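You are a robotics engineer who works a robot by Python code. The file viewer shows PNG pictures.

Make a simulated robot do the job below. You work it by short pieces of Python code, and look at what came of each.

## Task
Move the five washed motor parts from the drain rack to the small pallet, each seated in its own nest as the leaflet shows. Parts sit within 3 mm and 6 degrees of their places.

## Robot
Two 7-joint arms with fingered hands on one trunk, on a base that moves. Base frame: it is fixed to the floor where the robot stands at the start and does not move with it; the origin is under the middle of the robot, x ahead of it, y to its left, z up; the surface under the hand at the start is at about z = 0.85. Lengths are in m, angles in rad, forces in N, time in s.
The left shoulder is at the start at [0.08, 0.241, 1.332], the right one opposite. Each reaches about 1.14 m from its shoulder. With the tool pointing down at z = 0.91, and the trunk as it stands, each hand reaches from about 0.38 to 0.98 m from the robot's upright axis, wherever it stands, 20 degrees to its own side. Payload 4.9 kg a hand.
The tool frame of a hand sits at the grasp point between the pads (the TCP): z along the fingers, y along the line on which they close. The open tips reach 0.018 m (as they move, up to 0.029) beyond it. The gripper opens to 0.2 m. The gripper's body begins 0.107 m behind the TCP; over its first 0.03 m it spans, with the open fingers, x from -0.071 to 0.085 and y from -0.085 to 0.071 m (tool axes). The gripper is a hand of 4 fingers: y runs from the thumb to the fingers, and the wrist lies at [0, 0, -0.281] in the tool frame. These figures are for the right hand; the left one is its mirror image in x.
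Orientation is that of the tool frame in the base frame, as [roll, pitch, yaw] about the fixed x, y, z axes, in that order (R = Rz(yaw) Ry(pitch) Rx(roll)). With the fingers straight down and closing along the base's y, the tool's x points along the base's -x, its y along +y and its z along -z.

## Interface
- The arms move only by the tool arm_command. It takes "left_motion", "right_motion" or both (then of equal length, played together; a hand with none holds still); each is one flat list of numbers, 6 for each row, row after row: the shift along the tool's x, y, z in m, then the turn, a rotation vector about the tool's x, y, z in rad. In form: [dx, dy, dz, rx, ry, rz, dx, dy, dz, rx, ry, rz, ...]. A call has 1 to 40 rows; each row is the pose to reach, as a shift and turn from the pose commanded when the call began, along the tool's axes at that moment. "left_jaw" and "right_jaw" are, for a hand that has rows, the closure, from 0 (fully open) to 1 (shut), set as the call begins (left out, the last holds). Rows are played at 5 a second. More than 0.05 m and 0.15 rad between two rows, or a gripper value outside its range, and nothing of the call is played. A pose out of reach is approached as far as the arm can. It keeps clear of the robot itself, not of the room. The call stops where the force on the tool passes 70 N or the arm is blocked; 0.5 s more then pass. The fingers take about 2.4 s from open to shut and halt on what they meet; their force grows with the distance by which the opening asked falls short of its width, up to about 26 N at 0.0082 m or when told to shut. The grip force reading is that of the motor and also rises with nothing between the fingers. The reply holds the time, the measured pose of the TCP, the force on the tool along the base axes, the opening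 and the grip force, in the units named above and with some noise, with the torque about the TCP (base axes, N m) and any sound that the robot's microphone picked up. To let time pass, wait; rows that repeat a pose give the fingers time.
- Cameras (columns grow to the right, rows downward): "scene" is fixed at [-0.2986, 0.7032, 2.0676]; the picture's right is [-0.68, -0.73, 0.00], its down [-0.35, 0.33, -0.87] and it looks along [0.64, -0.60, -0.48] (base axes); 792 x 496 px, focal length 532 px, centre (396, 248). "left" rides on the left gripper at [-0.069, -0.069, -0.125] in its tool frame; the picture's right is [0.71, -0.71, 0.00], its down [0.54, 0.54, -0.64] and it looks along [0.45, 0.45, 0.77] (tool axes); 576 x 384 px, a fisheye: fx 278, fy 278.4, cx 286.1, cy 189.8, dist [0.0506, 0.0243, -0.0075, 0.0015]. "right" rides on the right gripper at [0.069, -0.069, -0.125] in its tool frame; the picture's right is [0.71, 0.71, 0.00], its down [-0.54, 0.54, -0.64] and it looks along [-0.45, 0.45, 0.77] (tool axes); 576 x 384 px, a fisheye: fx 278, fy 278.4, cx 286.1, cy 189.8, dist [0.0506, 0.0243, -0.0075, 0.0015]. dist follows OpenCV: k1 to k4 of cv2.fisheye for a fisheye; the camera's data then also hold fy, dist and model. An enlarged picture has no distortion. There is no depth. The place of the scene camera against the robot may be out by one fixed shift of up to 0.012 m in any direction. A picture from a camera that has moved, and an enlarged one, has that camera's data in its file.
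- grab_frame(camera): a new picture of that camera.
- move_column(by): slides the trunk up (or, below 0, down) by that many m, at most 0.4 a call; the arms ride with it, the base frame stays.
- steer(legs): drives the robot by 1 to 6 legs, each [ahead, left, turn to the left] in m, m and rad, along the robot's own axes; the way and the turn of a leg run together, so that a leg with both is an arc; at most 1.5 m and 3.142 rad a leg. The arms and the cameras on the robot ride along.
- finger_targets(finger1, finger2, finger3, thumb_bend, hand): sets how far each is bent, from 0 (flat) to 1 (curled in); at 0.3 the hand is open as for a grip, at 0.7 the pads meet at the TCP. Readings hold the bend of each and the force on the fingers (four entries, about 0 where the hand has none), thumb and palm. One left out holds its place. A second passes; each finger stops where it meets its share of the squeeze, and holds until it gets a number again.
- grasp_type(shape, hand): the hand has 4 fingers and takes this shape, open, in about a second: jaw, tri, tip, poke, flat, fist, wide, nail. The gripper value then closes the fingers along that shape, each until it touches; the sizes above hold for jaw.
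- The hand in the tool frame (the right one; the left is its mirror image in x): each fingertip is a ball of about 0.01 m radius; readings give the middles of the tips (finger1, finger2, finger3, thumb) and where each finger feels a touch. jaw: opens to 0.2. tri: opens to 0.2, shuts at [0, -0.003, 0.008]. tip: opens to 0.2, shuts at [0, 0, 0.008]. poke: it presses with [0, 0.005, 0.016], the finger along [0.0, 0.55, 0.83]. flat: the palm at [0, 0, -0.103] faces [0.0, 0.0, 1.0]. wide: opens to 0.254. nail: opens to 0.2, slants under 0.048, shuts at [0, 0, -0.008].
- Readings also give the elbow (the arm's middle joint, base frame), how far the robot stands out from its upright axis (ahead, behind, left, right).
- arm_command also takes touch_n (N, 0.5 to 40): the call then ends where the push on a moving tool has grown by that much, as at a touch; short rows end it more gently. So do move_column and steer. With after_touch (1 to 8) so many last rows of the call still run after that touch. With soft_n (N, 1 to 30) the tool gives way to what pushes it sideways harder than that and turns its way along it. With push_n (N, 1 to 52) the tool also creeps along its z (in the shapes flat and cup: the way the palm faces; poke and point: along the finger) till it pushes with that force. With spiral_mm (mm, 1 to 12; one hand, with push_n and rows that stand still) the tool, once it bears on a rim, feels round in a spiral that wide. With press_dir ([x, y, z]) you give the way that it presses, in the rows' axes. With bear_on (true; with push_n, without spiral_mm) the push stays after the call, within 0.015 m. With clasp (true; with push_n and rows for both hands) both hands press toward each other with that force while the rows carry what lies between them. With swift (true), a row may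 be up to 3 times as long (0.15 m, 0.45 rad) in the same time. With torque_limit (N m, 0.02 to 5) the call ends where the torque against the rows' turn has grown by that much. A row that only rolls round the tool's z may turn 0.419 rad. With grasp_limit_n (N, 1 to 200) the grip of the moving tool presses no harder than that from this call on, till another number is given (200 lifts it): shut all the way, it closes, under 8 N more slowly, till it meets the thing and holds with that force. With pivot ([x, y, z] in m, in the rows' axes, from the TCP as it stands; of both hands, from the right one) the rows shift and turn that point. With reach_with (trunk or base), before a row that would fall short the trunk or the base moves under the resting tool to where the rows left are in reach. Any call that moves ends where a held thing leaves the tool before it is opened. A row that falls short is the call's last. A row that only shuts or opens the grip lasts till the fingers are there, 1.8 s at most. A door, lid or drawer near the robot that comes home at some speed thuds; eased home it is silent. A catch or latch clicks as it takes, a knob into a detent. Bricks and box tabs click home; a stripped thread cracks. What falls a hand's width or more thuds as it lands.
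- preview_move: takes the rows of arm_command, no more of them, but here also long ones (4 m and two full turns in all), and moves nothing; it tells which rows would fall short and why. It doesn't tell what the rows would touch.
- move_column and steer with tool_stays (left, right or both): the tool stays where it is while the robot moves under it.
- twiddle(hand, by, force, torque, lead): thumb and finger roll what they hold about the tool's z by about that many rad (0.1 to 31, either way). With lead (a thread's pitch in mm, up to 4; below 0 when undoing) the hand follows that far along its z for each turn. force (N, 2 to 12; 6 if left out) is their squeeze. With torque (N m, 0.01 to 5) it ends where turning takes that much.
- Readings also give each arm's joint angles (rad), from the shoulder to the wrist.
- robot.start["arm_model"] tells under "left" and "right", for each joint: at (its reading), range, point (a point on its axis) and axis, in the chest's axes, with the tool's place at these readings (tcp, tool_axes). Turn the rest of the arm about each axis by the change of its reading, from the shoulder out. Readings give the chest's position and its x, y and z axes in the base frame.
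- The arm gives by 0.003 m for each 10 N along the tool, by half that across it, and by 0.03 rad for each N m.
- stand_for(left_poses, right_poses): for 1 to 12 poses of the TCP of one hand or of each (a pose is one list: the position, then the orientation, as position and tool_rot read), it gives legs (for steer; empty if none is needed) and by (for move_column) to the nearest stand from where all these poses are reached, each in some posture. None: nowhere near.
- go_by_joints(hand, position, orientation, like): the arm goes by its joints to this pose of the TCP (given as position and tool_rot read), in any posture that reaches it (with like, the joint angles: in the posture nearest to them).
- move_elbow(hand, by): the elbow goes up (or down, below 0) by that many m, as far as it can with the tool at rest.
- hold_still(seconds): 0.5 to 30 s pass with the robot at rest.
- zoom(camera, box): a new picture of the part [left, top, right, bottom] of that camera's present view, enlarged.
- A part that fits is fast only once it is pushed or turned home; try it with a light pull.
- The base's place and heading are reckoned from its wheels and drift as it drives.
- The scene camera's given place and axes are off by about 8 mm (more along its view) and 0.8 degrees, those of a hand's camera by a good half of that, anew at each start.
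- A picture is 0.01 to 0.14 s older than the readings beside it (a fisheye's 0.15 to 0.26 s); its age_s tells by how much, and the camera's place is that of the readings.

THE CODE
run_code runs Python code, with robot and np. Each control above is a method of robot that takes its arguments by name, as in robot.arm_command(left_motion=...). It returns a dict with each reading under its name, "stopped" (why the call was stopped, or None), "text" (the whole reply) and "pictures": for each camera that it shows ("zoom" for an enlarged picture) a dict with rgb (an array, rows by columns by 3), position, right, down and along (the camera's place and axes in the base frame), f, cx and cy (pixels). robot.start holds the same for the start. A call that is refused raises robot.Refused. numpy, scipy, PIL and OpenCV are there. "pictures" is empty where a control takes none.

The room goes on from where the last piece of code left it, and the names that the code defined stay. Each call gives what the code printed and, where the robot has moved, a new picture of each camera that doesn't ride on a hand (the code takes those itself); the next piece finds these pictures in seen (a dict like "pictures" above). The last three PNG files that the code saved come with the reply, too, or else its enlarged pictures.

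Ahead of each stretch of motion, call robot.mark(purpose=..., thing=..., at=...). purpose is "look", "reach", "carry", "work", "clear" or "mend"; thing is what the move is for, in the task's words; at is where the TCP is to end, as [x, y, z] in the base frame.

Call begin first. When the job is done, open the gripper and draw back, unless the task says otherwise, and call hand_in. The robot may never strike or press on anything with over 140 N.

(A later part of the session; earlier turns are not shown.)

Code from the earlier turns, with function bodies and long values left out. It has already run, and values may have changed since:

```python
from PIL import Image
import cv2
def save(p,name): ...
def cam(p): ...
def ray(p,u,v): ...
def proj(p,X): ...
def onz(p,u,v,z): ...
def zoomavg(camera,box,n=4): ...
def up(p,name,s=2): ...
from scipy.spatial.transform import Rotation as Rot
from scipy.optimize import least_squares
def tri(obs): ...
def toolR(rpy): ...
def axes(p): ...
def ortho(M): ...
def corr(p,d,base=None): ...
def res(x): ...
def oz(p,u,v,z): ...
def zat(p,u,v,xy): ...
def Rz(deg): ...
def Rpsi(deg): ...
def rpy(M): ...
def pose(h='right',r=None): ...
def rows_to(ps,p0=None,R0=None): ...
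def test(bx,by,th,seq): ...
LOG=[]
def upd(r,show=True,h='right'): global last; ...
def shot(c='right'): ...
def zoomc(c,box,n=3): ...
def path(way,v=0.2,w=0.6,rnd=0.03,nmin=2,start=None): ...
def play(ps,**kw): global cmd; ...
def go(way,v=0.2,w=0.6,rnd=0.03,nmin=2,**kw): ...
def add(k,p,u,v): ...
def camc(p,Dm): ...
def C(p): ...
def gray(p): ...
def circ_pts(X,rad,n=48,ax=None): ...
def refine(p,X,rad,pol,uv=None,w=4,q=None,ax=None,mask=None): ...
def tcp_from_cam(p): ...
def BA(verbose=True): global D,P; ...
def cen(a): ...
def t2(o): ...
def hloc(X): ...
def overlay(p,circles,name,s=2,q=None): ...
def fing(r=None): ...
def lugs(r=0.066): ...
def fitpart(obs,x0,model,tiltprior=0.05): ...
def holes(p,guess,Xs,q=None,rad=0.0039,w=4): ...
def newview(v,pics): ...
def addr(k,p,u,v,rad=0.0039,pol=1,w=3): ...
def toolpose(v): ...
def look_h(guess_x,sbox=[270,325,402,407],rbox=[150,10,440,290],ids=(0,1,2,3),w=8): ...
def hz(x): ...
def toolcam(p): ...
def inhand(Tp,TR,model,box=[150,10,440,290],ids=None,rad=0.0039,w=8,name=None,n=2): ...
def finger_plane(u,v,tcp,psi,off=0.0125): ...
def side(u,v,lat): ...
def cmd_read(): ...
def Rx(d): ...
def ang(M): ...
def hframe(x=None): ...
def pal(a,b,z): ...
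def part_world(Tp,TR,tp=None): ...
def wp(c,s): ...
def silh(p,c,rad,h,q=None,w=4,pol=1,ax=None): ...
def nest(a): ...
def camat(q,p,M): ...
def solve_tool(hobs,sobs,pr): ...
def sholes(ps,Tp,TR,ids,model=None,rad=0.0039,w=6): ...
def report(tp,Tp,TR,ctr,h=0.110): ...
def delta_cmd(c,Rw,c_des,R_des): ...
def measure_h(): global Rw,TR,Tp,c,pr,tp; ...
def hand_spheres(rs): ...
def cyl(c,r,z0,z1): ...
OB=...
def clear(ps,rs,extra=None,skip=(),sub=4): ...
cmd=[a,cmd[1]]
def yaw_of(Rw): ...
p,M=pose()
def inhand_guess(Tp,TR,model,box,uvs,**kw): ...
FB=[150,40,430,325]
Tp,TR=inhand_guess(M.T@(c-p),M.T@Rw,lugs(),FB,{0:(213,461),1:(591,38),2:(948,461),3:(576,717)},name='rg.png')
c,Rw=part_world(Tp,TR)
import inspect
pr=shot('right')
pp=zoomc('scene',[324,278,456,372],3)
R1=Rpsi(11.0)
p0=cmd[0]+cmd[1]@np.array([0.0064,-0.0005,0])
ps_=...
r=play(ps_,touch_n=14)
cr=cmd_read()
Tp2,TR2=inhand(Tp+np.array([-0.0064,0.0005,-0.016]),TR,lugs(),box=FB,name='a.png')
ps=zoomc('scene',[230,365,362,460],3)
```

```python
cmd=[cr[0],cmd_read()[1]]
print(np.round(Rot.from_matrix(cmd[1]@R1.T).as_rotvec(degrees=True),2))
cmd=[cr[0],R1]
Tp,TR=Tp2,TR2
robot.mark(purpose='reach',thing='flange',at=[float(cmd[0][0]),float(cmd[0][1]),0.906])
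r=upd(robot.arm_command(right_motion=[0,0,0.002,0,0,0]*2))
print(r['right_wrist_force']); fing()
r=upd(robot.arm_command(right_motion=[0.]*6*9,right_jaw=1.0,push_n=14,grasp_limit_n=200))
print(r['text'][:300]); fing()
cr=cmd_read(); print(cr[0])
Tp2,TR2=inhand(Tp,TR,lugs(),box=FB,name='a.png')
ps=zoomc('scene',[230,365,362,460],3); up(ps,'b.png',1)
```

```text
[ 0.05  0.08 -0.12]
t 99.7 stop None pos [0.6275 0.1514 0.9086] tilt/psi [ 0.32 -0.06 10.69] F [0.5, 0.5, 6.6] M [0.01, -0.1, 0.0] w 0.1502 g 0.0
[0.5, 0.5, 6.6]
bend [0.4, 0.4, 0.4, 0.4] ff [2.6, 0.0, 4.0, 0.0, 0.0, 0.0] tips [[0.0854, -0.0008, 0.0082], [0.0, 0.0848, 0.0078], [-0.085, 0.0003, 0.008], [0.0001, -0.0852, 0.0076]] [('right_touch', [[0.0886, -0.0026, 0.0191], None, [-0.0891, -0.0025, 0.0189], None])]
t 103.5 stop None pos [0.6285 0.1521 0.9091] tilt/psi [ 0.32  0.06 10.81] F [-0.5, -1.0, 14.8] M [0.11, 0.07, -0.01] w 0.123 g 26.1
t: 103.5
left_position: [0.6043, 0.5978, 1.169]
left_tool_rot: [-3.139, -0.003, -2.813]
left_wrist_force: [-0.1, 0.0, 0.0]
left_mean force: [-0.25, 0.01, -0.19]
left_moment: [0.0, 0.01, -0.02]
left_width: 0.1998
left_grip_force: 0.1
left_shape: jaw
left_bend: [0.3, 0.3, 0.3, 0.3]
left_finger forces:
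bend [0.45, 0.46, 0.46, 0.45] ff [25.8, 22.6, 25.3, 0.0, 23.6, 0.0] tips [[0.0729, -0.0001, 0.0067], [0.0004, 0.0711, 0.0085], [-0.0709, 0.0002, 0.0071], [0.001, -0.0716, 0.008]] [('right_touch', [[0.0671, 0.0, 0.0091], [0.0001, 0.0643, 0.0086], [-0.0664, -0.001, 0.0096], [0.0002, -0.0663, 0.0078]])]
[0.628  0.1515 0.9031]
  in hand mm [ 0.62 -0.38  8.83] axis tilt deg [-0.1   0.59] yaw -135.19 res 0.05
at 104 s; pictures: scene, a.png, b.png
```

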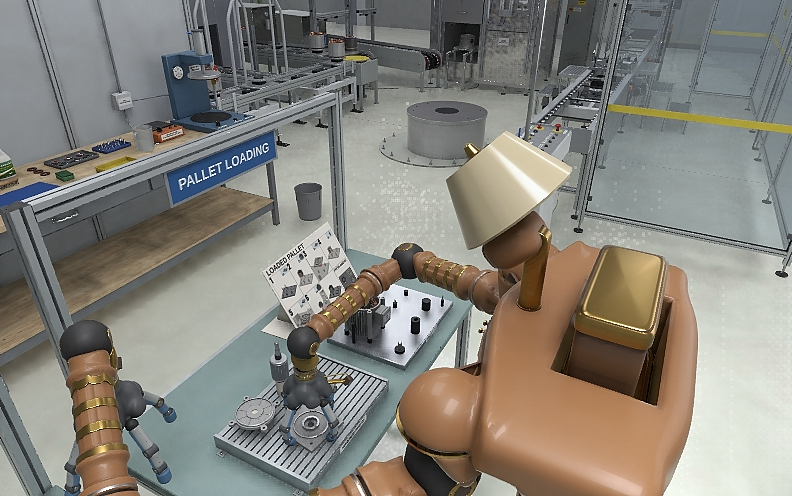

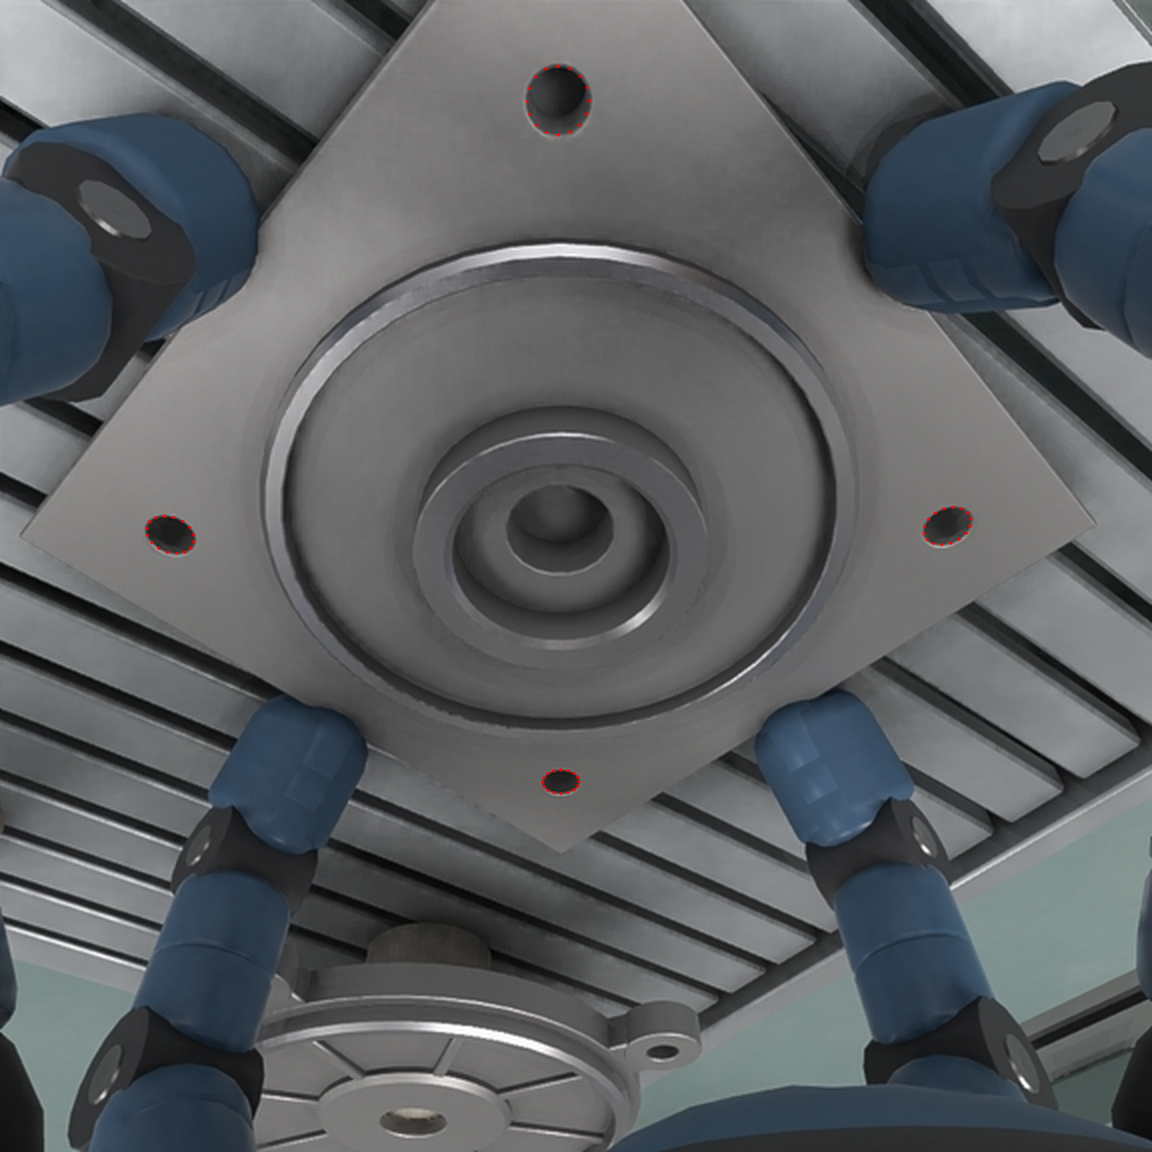

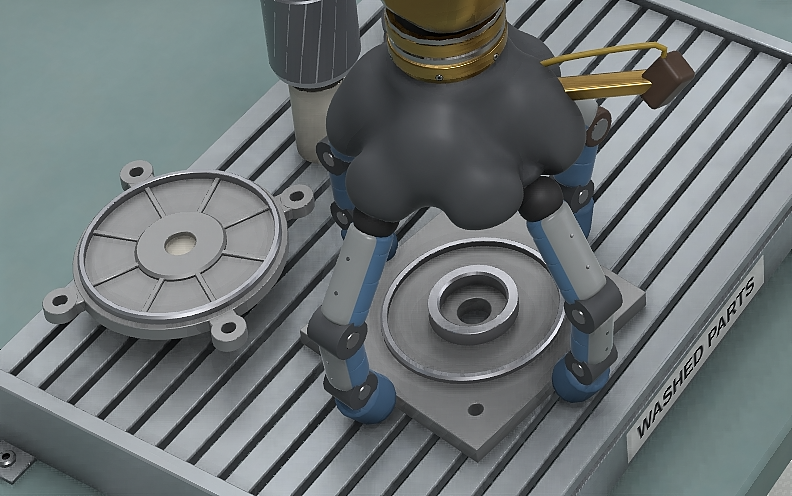

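```python
cmd=[cr[0],R1]; Tp,TR=Tp2,TR2
robot.mark(purpose='carry',thing='flange',at=[float(cmd[0][0]),float(cmd[0][1]),0.918])
r=play([(np.r_[cmd[0][:2],z],R1) for z in (0.906,0.909,0.912,0.915,0.9175,0.919)])
print(r['right_wrist_force']); fing()
Tp2,TR2=inhand(Tp,TR,lugs(),box=FB,name='a.png')
Tp3,TR3=inhand(Tp2,TR2,lugs(),box=FB)
ps=zoomc('scene',[230,365,362,460],3); up(ps,'b.png',1)
```

```text
t 104.9 stop None pos [0.6271 0.1529 0.9178] tilt/psi [ 0.44  0.17 10.86] F [0.7, 0.1, -1.1] M [0.27, 0.07, 0.02] w 0.103 g 25.8
  meas-cmd mm [-0.9  1.4 -1.2] deg [ 0.39  0.25 -0.14] joints [0.524, 1.426, -1.751, 1.939, 1.368, -1.445, 0.007] chest z 1.3279
[0.7, 0.1, -1.1]
bend [0.48, 0.55, 0.49, 0.49] ff [21.7, 16.3, 20.6, 0.1, 17.1, 0.0] tips [[0.0639, 0.0008, 0.0074], [-0.0002, 0.0495, 0.0052], [-0.0643, 0.0011, 0.0081], [-0.0002, -0.0606, 0.0063]] [('right_touch', [[0.0656, 0.0005, 0.019], [-0.0003, 0.0476, 0.015], [-0.0651, -0.0004, 0.0187], [-0.0003, -0.0646, 0.0177]])]
  in hand mm [ 1.32 -1.91  6.78] axis tilt deg [-0.57  0.78] yaw -134.43 res 1.84
  in hand mm [ 1.25 -2.5   6.24] axis tilt deg [-1.57  0.61] yaw -134.0 res 1.94
at 105 s; pictures: scene, a.png, b.png
```

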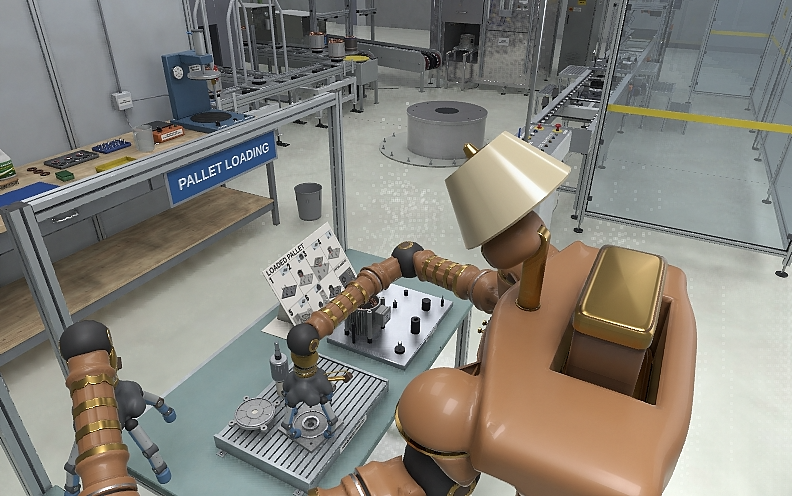

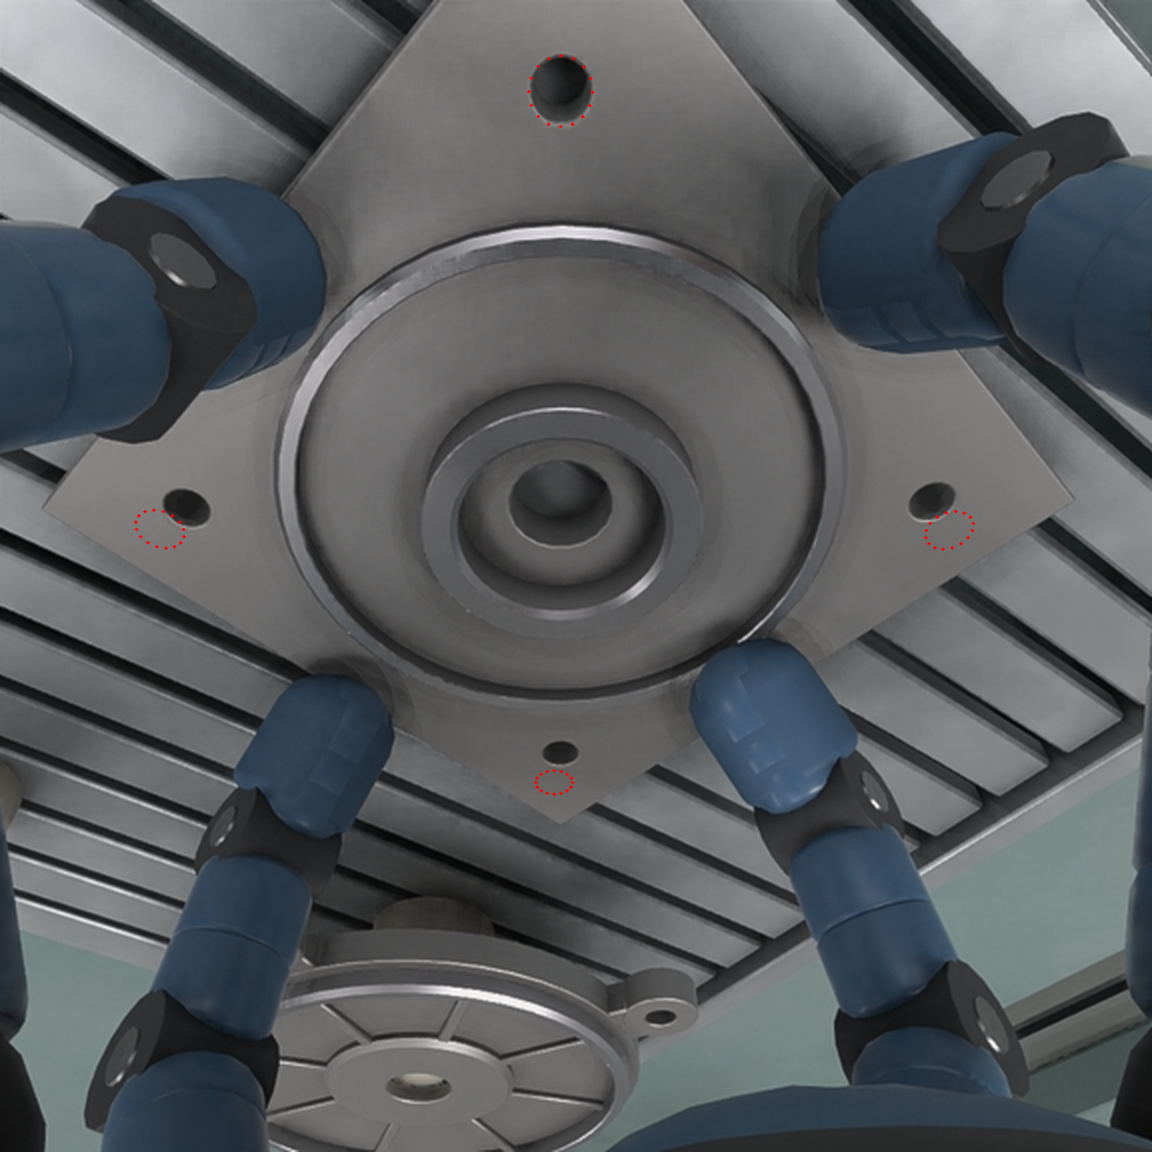

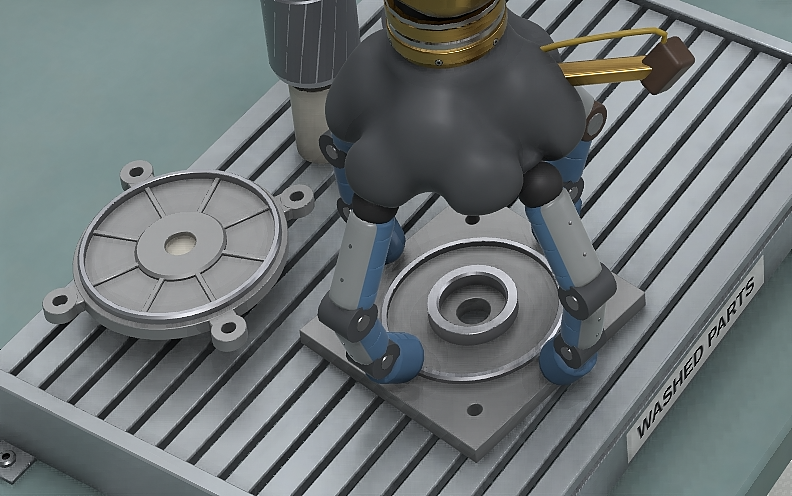

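```python
Tp,TR=inhand(Tp+np.array([0,0,0.009]),TR,lugs(),box=FB,name='a.png',w=12)
pr=zoomc('right',[240,130,340,230],3); up(pr,'b.png',1)
c,Rw=part_world(Tp,TR); print(c)
u,v=proj(C(shot('scene')),c)[0]; print(u,v)
ps=zoomc('scene',[u-33,v-22,u+33,v+20],4); up(ps,'c.png',1)
print(pr['rgb'].shape,ps['rgb'].shape)
```

```text
in hand mm [ 0.41  0.08 17.5 ] axis tilt deg [-0.07  0.61] yaw -135.01 res 0.1
[0.6266 0.153  0.9003]
310.6589170767974 424.50734050751566
(576, 576, 3) (496, 792, 3)
at 105 s; pictures: a.png, b.png, c.png
```

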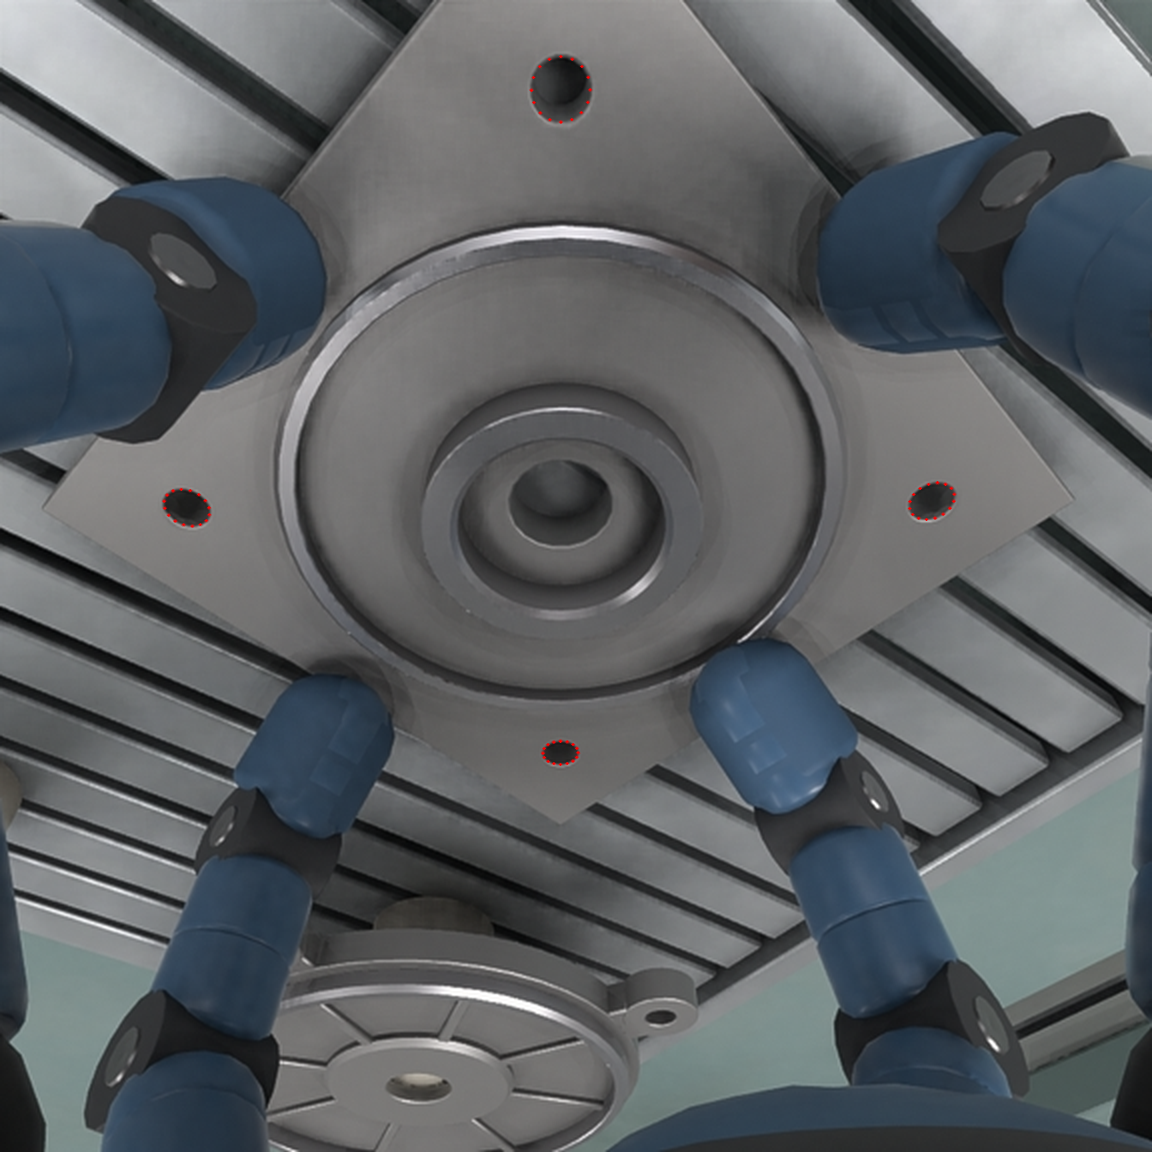

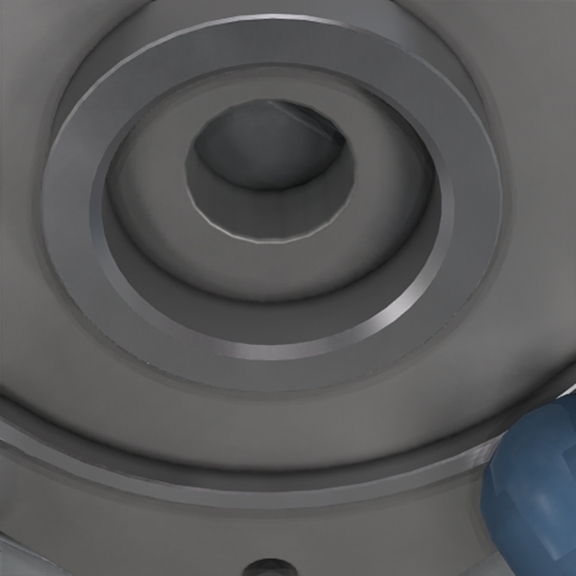

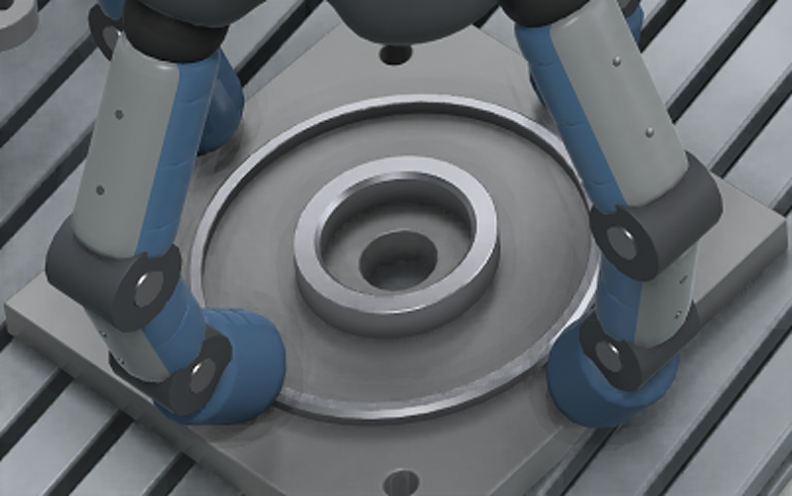

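```python
ps=zoomc('scene',[205,340,405,496],3); up(ps,'a.png',2)
print(ps['rgb'].shape)
ps2=zoomc('scene',[260,440,350,496],3); up(ps2,'b.png',1); print(ps2['rgb'].shape)
print(OB)
```

```text
(496, 792, 3)
(496, 792, 3)
{'rotor': [[np.float64(0.7959352577885056), np.float64(0.13851363319207352), 0.0265, 0.95, 1.024], [np.float64(0.7959352577885056), np.float64(0.13851363319207352), 0.011, 1.02, 1.038], [np.float64(0.7959352577885056), np.float64(0.13851363319207352), 0.0075, 1.03, 1.083]], 'holder': [[np.float64(0.7959352577885056), np.float64(0.13851363319207352), 0.017, 0.89, 0.946]], 'shield': [[np.float64(0.7430249680468302), np.float64(0.2580283979172093), 0.056, 0.915, 0.934], [np.float64(0.8083750857663492), np.float64(0.24831352392448186), 0.0085, 0.919, 0.9315], [np.float64(0.7331969054850344), np.float64(0.1927061778536975), 0.0085, 0.919, 0.9315], [np.float64(0.6777452296589268), np.float64(0.26776289871156805), 0.0085, 0.919, 0.9315], [np.float64(0.7527826512770105), np.float64(0.32333099117908953), 0.0085, 0.919, 0.9315]], 'spost': [[np.float64(0.7430249680468302), np.float64(0.2580283979172093), 0.018, 0.89, 0.932]], 'pulley': [[np.float64(0.8318146700726512), np.float64(0.04648673644957879), 0.0235, 0.89, 0.909], [np.float64(0.8318146700726512), np.float64(0.04648673644957879), 0.014, 0.9, 0.9225]], 'housing': [[np.float64(0.8760177150861359), np.float64(-0.2518907000494524), 0.063, 0.89, 1.002], [np.float64(0.816401384127319), np.float64(-0.22346765844102381), 0.0085, 0.87, 1.002], [np.float64(0.8476124940934722), np.float64(-0.3114576344874522), 0.0085, 0.87, 1.002], [np.float64(0.9356263226924199), np.float64(-0.28030412835489815), 0.0085, 0.87, 1.002], [np.float64(0.9044306594313327), np.float64(-0.19233337891443547), 0.0085, 0.87, 1.002], [np.float64(0.8121593800154141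), np.float64(-0.2872476377278687), 0.0165, 0.936, 0.991], [np.float64(0.8081517235019066), np.float64(-0.27593663913049715), 0.0165, 0.936, 0.991], [np.float64(0.8041440669883991), np.float64(-0.2646256405331256), 0.0165, 0.936, 0.991]], 'posts': [[np.float64(0.8505143145681554), np.float64(-0.18023486018785695), 0.006, 0.87, 0.957], [np.float64(0.9476181189280206), np.float64(-0.22656657667528843), 0.006, 0.87, 0.957], [np.float64(0.9016182502007184), np.float64(-0.32377444546636114), 0.006, 0.87, 0.957]], 'socket': [[np.float64(0.7519515608521938), np.float64(-0.38087414806522046), 0.017, 0.87, 0.927]], 'epost': [[np.float64(0.8236163789821741), np.float64(-0.5088385360718911), 0.017, 0.87, 0.9115], [np.float64(0.7959095651189589), np.float64(-0.569254578504724), 0.006, 0.87, 0.919]], 'pulpin': [[np.float64(0.7116433235038576), np.float64(-0.26761994928826965), 0.018, 0.87, 0.885], [np.float64(0.7116433235038576), np.float64(-0.26761994928826965), 0.007, 0.87, 0.912]]}
at 105 s; pictures: a.png, b.png
```

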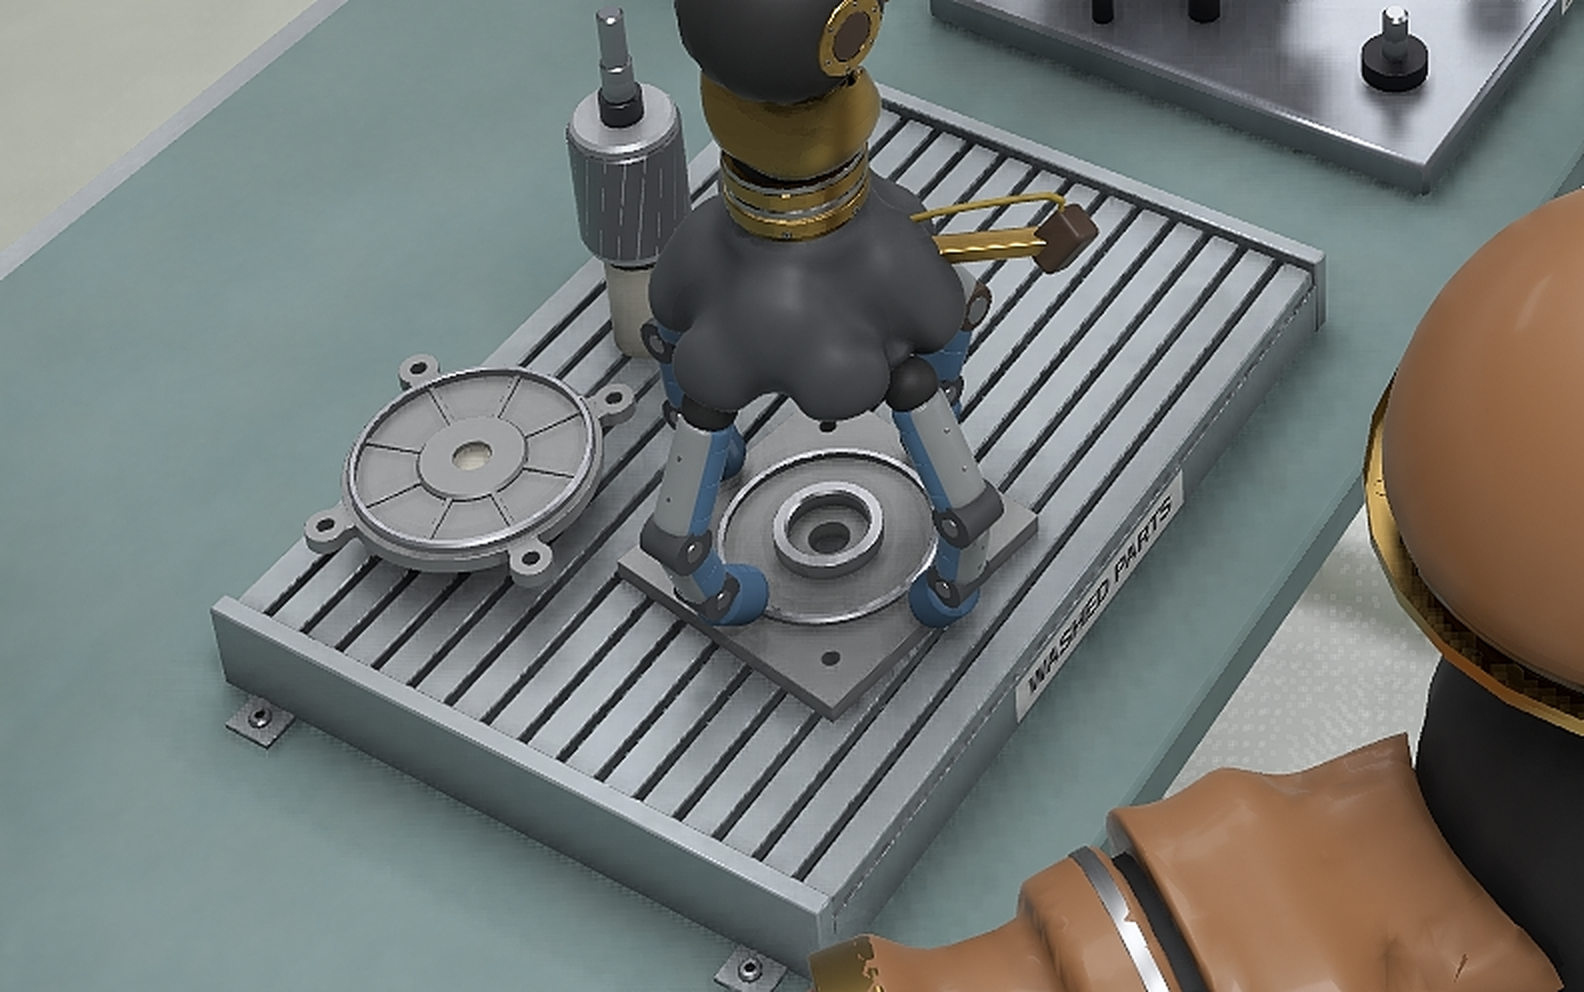

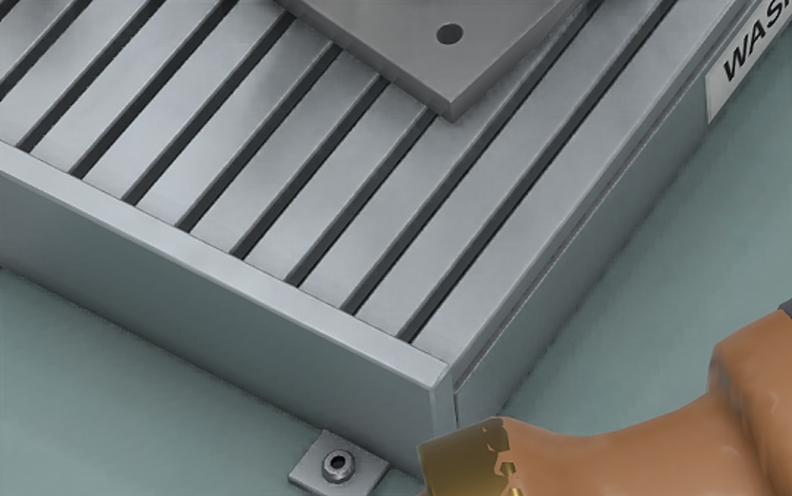

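```python
ZR=0.8896
E=np.array([oz(ps,u,v,ZR) for u,v in [(835,897),(1312,283)]]); print(E, np.degrees(np.arctan2(*(E[0]-E[1])[1::-1]))-90)
E2=np.array([oz(ps2,u*2,v*2,ZR) for u,v in [(449,372),(750,0)]]); print(E2, np.degrees(np.arctan2(*(E2[0]-E2[1])[1::-1]))-90)
pr=shot('right'); 
nR=Rz(20)@np.array([1,0,0.])
im=np.array(Image.fromarray(pr['rgb']).resize((1152,768),Image.LANCZOS))
for s in np.linspace(0,1,60):
    X=E[0]*(1-s)+E[1]*s; u,v=proj(C(pr),X)[0]*2
    if 0<u<1152 and 0<v<768: cv2.circle(im,(int(u),int(v)),1,(255,0,0),-1)
Image.fromarray(im).save('a.png')
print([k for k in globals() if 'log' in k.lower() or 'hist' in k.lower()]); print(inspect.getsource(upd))
```

```text
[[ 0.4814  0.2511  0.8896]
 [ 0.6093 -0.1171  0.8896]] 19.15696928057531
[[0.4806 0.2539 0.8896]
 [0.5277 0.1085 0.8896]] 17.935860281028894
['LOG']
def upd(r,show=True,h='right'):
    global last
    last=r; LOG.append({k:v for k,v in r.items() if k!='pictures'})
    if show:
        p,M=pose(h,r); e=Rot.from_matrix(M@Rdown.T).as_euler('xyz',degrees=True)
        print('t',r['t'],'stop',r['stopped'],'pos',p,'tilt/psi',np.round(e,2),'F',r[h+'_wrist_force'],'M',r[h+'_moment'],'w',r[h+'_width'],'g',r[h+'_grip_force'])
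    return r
at 105 s; pictures: a.png
```

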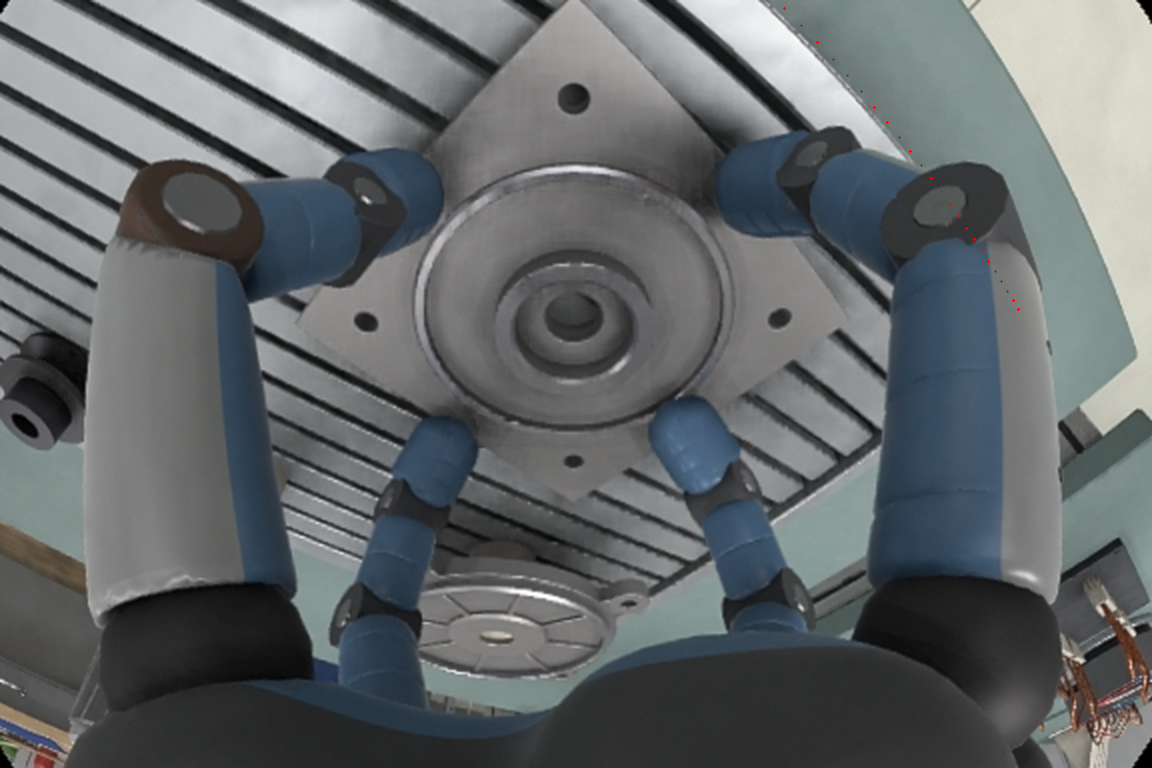

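```python
H_=np.array([oz(pr,u,v,ZR) for u,v in [(760,0),(830,78),(903,160)]]); print(H_)
S_=np.array([oz(pr,u,v,ZR) for u,v in [(60,5),(330,163)]]); print(np.degrees(np.arctan2(*(S_[1]-S_[0])[1::-1]))-90)
RA=18.8; nR=Rz(RA)@np.array([1,0,0.]); tR=Rz(RA)@np.array([0,1,0.])
print('edge offsets',E@nR,E2@nR,H_@nR)
c,Rw=part_world(Tp,TR); print('flange',c,c@nR,c@tR,'left end',E[0]@tR)
for l in LOG[-22:]:
    print(l['t'],l['right_position'],l['right_wrist_force'],l['right_finger forces'][:3]+l['right_finger forces'][4:5],np.round(np.array(l['right_fingertips'])*1000,1).tolist())
```

```text
[[0.5362 0.1025 0.8896]
 [0.5276 0.1307 0.8896]
 [0.5149 0.1652 0.8896]]
17.728081681894494
edge offsets [0.5366 0.539 ] [0.5368 0.5345] [0.5406 0.5416 0.5407]
flange [0.6266 0.153  0.9003] 0.6424920217821961 -0.05707082158896326 left end 0.08258384933131152
44.8 [0.6952, 0.0186, 0.9973] [-0.1, 0.0, 0.2] [0.1, 0.0, 0.0, 0.0] [[100.6, -0.2, 8.3], [-0.8, 101.2, 7.6], [-99.6, 0.0, 8.0], [0.2, -100.4, 8.2]]
46.9 [0.6935, 0.0156, 0.9631] [-0.9, -1.3, -0.6] [0.0, 0.0, 0.1, 0.0] [[100.6, -0.2, 8.3], [0.3, 100.0, 7.9], [-99.6, 0.0, 8.0], [0.2, -100.4, 8.2]]
50.2 [0.6934, 0.0159, 0.9634] [-2.0, -2.0, -0.2] [21.8, 22.9, 23.1, 27.3] [[67.0, 0.1, 8.0], [0.3, 86.3, 7.6], [-68.9, -0.3, 7.8], [-0.2, -84.3, 7.4]]
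52.5 [0.6956, 0.018, 0.9637] [-0.7, 0.6, -27.3] [22.0, 24.9, 23.2, 33.2] [[66.8, -1.4, 7.9], [0.4, 85.1, 8.3], [-68.8, -0.9, 7.8], [-0.3, -85.3, 7.9]]
54.8 [0.6958, 0.0166, 0.9692] [0.2, 0.0, -37.4] [21.7, 26.6, 23.0, 33.7] [[66.8, -1.4, 7.9], [-0.2, 85.4, 8.7], [-68.8, -0.9, 7.8], [-0.3, -85.3, 7.9]]
61.2 [0.7798, -0.2881, 1.0035] [-0.7, 0.3, -37.7] [22.1, 27.3, 23.6, 33.4] [[66.2, -1.7, 8.7], [0.2, 84.1, 9.1], [-69.4, -1.7, 8.0], [0.1, -86.1, 8.4]]
64.9 [0.8629, -0.2535, 0.9925] [0.5, 0.2, -37.3] [22.0, 26.9, 23.4, 33.0] [[66.2, -1.7, 8.7], [0.2, 84.1, 9.1], [-69.4, -1.7, 8.0], [0.1, -86.1, 8.4]]
66.2 [0.8638, -0.2557, 0.9863] [0.6, -0.1, -37.4] [21.9, 26.8, 23.4, 33.0] [[66.2, -1.7, 8.7], [0.2, 84.1, 9.1], [-69.4, -1.7, 8.0], [0.1, -86.1, 8.4]]
69.2 [0.8616, -0.2564, 0.9673] [0.5, 0.0, -28.9] [22.8, 26.4, 23.8, 32.0] [[66.6, -0.8, 7.7], [0.6, 84.8, 8.5], [-69.4, -1.7, 8.0], [0.7, -85.2, 7.9]]
69.8 [0.8614, -0.2564, 0.9669] [-0.2, -3.4, -14.6] [22.7, 26.7, 24.6, 29.8] [[66.6, -0.8, 7.7], [0.6, 84.8, 8.5], [-69.4, -1.7, 8.0], [0.7, -85.2, 7.9]]
74.4 [0.8631, -0.2566, 0.9619] [0.3, -0.5, 0.5] [0.0, 0.1, 0.1, 0.0] [[105.3, -0.3, 7.8], [-0.5, 105.0, 7.5], [-105.2, 0.1, 7.8], [0.1, -105.5, 8.9]]
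80.4 [0.6511, 0.1522, 0.9172] [-0.4, -0.6, -0.1] [0.1, 0.0, 0.0, 0.0] [[105.3, -0.3, 7.8], [-0.5, 105.0, 7.5], [-105.2, 0.1, 7.8], [-0.5, -104.4, 9.1]]
82.3 [0.652, 0.1528, 0.9063] [0.0, -0.2, 2.1] [0.9, 0.4, 0.5, 0.2] [[105.3, -0.3, 7.8], [-0.5, 105.0, 7.5], [-105.2, 0.1, 7.8], [0.1, -104.6, 7.8]]
85.2 [0.6515, 0.1525, 0.9085] [-1.3, 0.5, 4.5] [3.0, 0.5, 1.9, 0.1] [[80.1, 0.0, 7.7], [-0.3, 94.8, 7.6], [-92.5, -0.4, 8.0], [-0.5, -87.5, 7.5]]
91.4 [0.6522, 0.1534, 0.9095] [-1.2, 3.9, 5.6] [22.3, 21.2, 22.7, 5.1] [[52.8, -5.2, 7.0], [0.8, 85.6, 9.9], [-90.5, -3.2, 8.3], [0.0, -59.0, 6.8]]
93.3 [0.6528, 0.1531, 0.9169] [0.4, 3.2, 4.9] [17.4, 15.8, 22.3, 1.8] [[46.7, -2.6, 6.4], [0.7, 69.2, 9.4], [-81.0, -2.9, 8.6], [-0.2, -55.8, 6.3]]
94.9 [0.6161, 0.1437, 0.9175] [2.4, 1.5, 4.1] [16.8, 16.2, 21.9, 2.9] [[46.7, -2.6, 6.4], [-0.7, 67.8, 10.4], [-80.6, -3.2, 9.3], [0.1, -57.0, 6.5]]
96.8 [0.6329, 0.1525, 0.9233] [0.4, 0.6, -0.3] [0.1, 0.1, 0.0, 0.0] [[85.7, -0.1, 7.6], [0.0, 84.8, 7.8], [-85.0, 0.3, 8.0], [0.1, -85.2, 7.6]]
99.3 [0.6276, 0.1518, 0.9087] [-0.2, -0.2, 2.6] [0.5, 0.0, 1.7, 0.1] [[84.4, 0.2, 8.2], [0.0, 84.8, 7.8], [-85.0, 0.3, 8.0], [0.1, -85.2, 7.6]]
99.7 [0.6275, 0.1514, 0.9086] [0.5, 0.5, 6.6] [2.6, 0.0, 4.0, 0.0] [[85.4, -0.8, 8.2], [0.0, 84.8, 7.8], [-85.0, 0.3, 8.0], [0.1, -85.2, 7.6]]
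103.5 [0.6285, 0.1521, 0.9091] [-0.5, -1.0, 14.8] [25.8, 22.6, 25.3, 23.6] [[72.9, -0.1, 6.7], [0.4, 71.1, 8.5], [-70.9, 0.2, 7.1], [1.0, -71.6, 8.0]]
104.9 [0.6271, 0.1529, 0.9178] [0.7, 0.1, -1.1] [21.7, 16.3, 20.6, 17.1] [[63.9, 0.8, 7.4], [-0.2, 49.5, 5.2], [-64.3, 1.1, 8.1], [-0.2, -60.6, 6.3]]
at 105 s; pictures: none, as the robot has not moved
```

```python
RA=18.5; nR=Rz(RA)@np.array([1,0,0.]); tR=Rz(RA)@np.array([0,1,0.])
c,Rw=part_world(Tp,TR)
d=(0.5725-c@nR)*nR; print(d)
tgt=cmd[0]+d+[0,0,-0.0015]; PSI=RA-45
ps_=path([(cmd[0]+d*0.05+[0,0,-0.0015],Rpsi(10)),(tgt,Rpsi(PSI))],v=0.05,w=0.45,rnd=0.002)
clear(ps_,0.064); print(len(ps_)); print(robot.preview_move(right_motion=rows_to(ps_,*cmd))['text'][:200])
robot.mark(purpose='mend',thing='flange',at=[float(a) for a in tgt])
r=play(ps_); fing()
Tp,TR=inhand(Tp,TR,lugs(),box=FB,name='a.png',w=12)
c,Rw=part_world(Tp,TR); print(c,c@nR,yaw_of(Rw))
ps=zoomc('scene',[245,390,385,496],3); up(ps,'b.png',1)
```

```text
[-0.0667 -0.0223 -0.    ]
  clear mm {'shield': (16, 0)}
11
every row is in reach
right fingertips at the last pose, as now bent (base frame): [[0.504, 0.159, 0.909], [0.583, 0.174, 0.913], [0.618, 0.101, 0.909], [0.533, 0.075, 0.91]]
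t 107.3 stop None pos [0.5599 0.1296 0.9174] tilt/psi [  0.55   0.29 -26.56] F [1.4, 1.0, 2.1] M [0.25, -0.51, 0.09] w 0.1025 g 25.7
  meas-cmd mm [-1.5  0.4 -0.1] deg [ 0.62  0.01 -0.06] joints [0.56, 1.37, -1.747, 2.124, 1.297, -1.52, 0.81] chest z 1.325
bend [0.48, 0.54, 0.48, 0.49] ff [20.7, 20.0, 19.3, 0.0, 16.2, 0.0] tips [[0.0633, 0.0026, 0.0084], [0.0003, 0.0498, 0.0058], [-0.0645, 0.0015, 0.0077], [-0.0002, -0.0603, 0.0075]] [('right_touch', [[0.065, 0.0049, 0.0202], [-0.0012, 0.049, 0.0163], [-0.0648, 0.0035, 0.0186], [-0.0006, -0.0642, 0.0178]])]
  in hand mm [ 0.09  0.87 18.42] axis tilt deg [-0.05  0.92] yaw -134.83 res 0.05
[0.5602 0.1306 0.899 ] 0.5727028279365761 -71.73324054737331
at 107 s; pictures: scene, a.png, b.png
```

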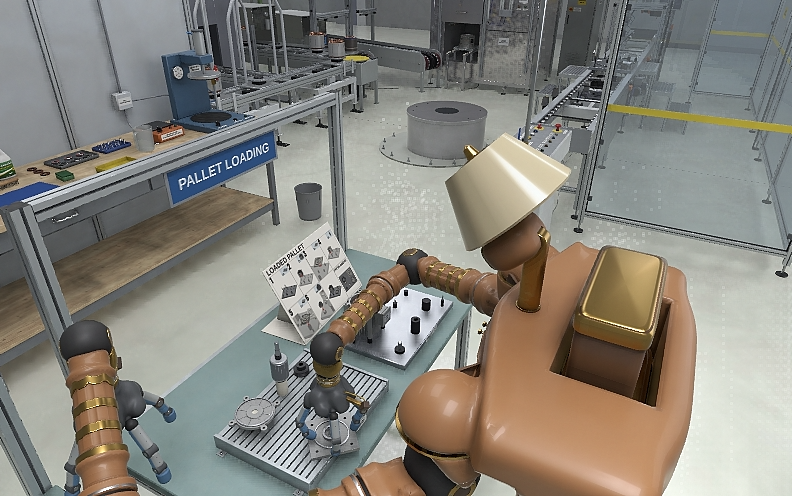

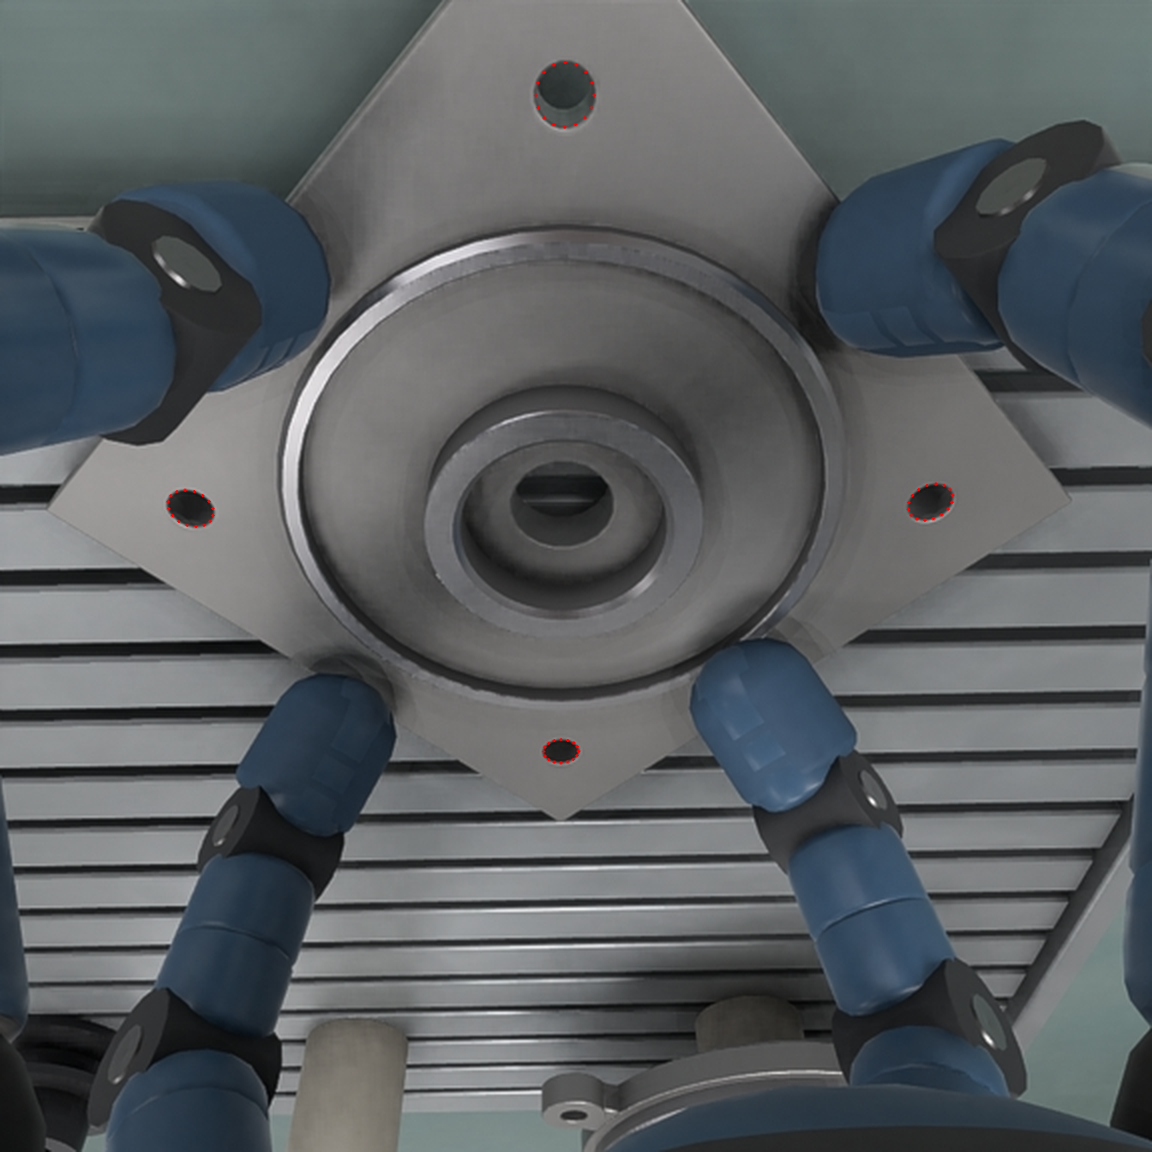

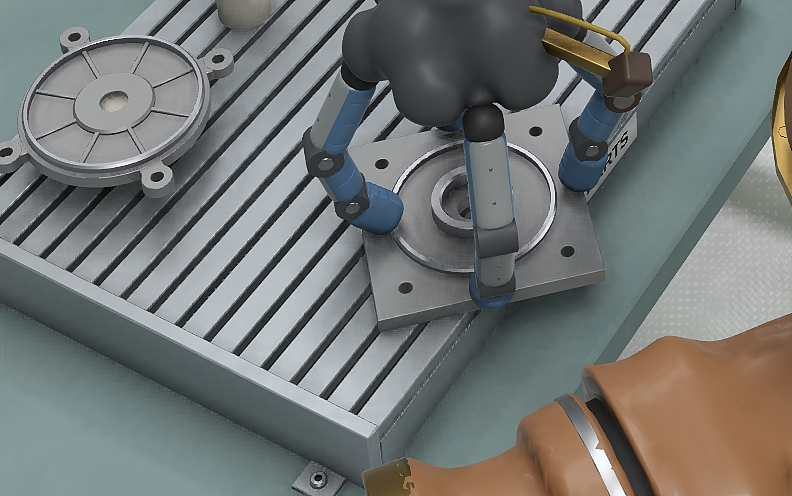

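```python
def Rpitch(b,psi=PSI): return Rot.from_rotvec(-tR*np.radians(b)).as_matrix()@Rpsi(psi)
B0=5.5; Rg=Rpitch(B0,PSI-0.2)
p,M=pose(); off=cmd[0]-p; ctr=c[:2]+off[:2]*0.7
def tcp_at(z,R): return np.r_[ctr,z]-R@np.array([0,0,0.008])*np.array([1,1,0])
ps_=[(cmd[0]+[0,0,0.002],cmd[1]),(tcp_at(0.9215,Rpitch(1)),Rpitch(1)),(tcp_at(0.923,Rpitch(2.5)),Rpitch(2.5)),(tcp_at(0.9235,Rpitch(4)),Rpitch(4)),(tcp_at(0.9235,Rg),Rg)]
robot.mark(purpose='reach',thing='flange',at=[float(a) for a in tcp_at(0.904,Rg)])
r=play(ps_,right_jaw=0.27); fing()
Tp,TR=inhand(*( (lambda p,M:(M.T@(c-p),M.T@Rw))(*pose()) ),lugs(),box=FB,name='a.png',w=12)
c2,Rw2=part_world(Tp,TR); print(c2,c2@nR,yaw_of(Rw2))
```

```text
t 108.6 stop None pos [0.5594 0.1301 0.9229] tilt/psi [  3.87  -3.55 -26.79] F [-0.2, -0.7, 0.1] M [0.01, 0.02, -0.04] w 0.1473 g 0.1
  meas-cmd mm [-1.1  0.  -0.6] deg [0.11 0.3  0.04] joints [0.553, 1.384, -1.759, 2.185, 1.213, -1.532, 0.883] chest z 1.325
bend [0.41, 0.41, 0.41, 0.41] ff [0.0, 0.0, 0.0, 0.0, 0.0, 0.0] tips [[0.0829, 0.0002, 0.009], [0.0, 0.0837, 0.0088], [-0.0825, -0.0004, 0.0079], [-0.0001, -0.0816, 0.0084]] []
  in hand mm [ 0.08 -2.32 24.21] axis tilt deg [-3.32  3.7 ] yaw -134.93 res 0.03
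[0.5604 0.1288 0.8986] 0.5722984022699048 -71.75652429188291
at 109 s; pictures: scene, a.png
```

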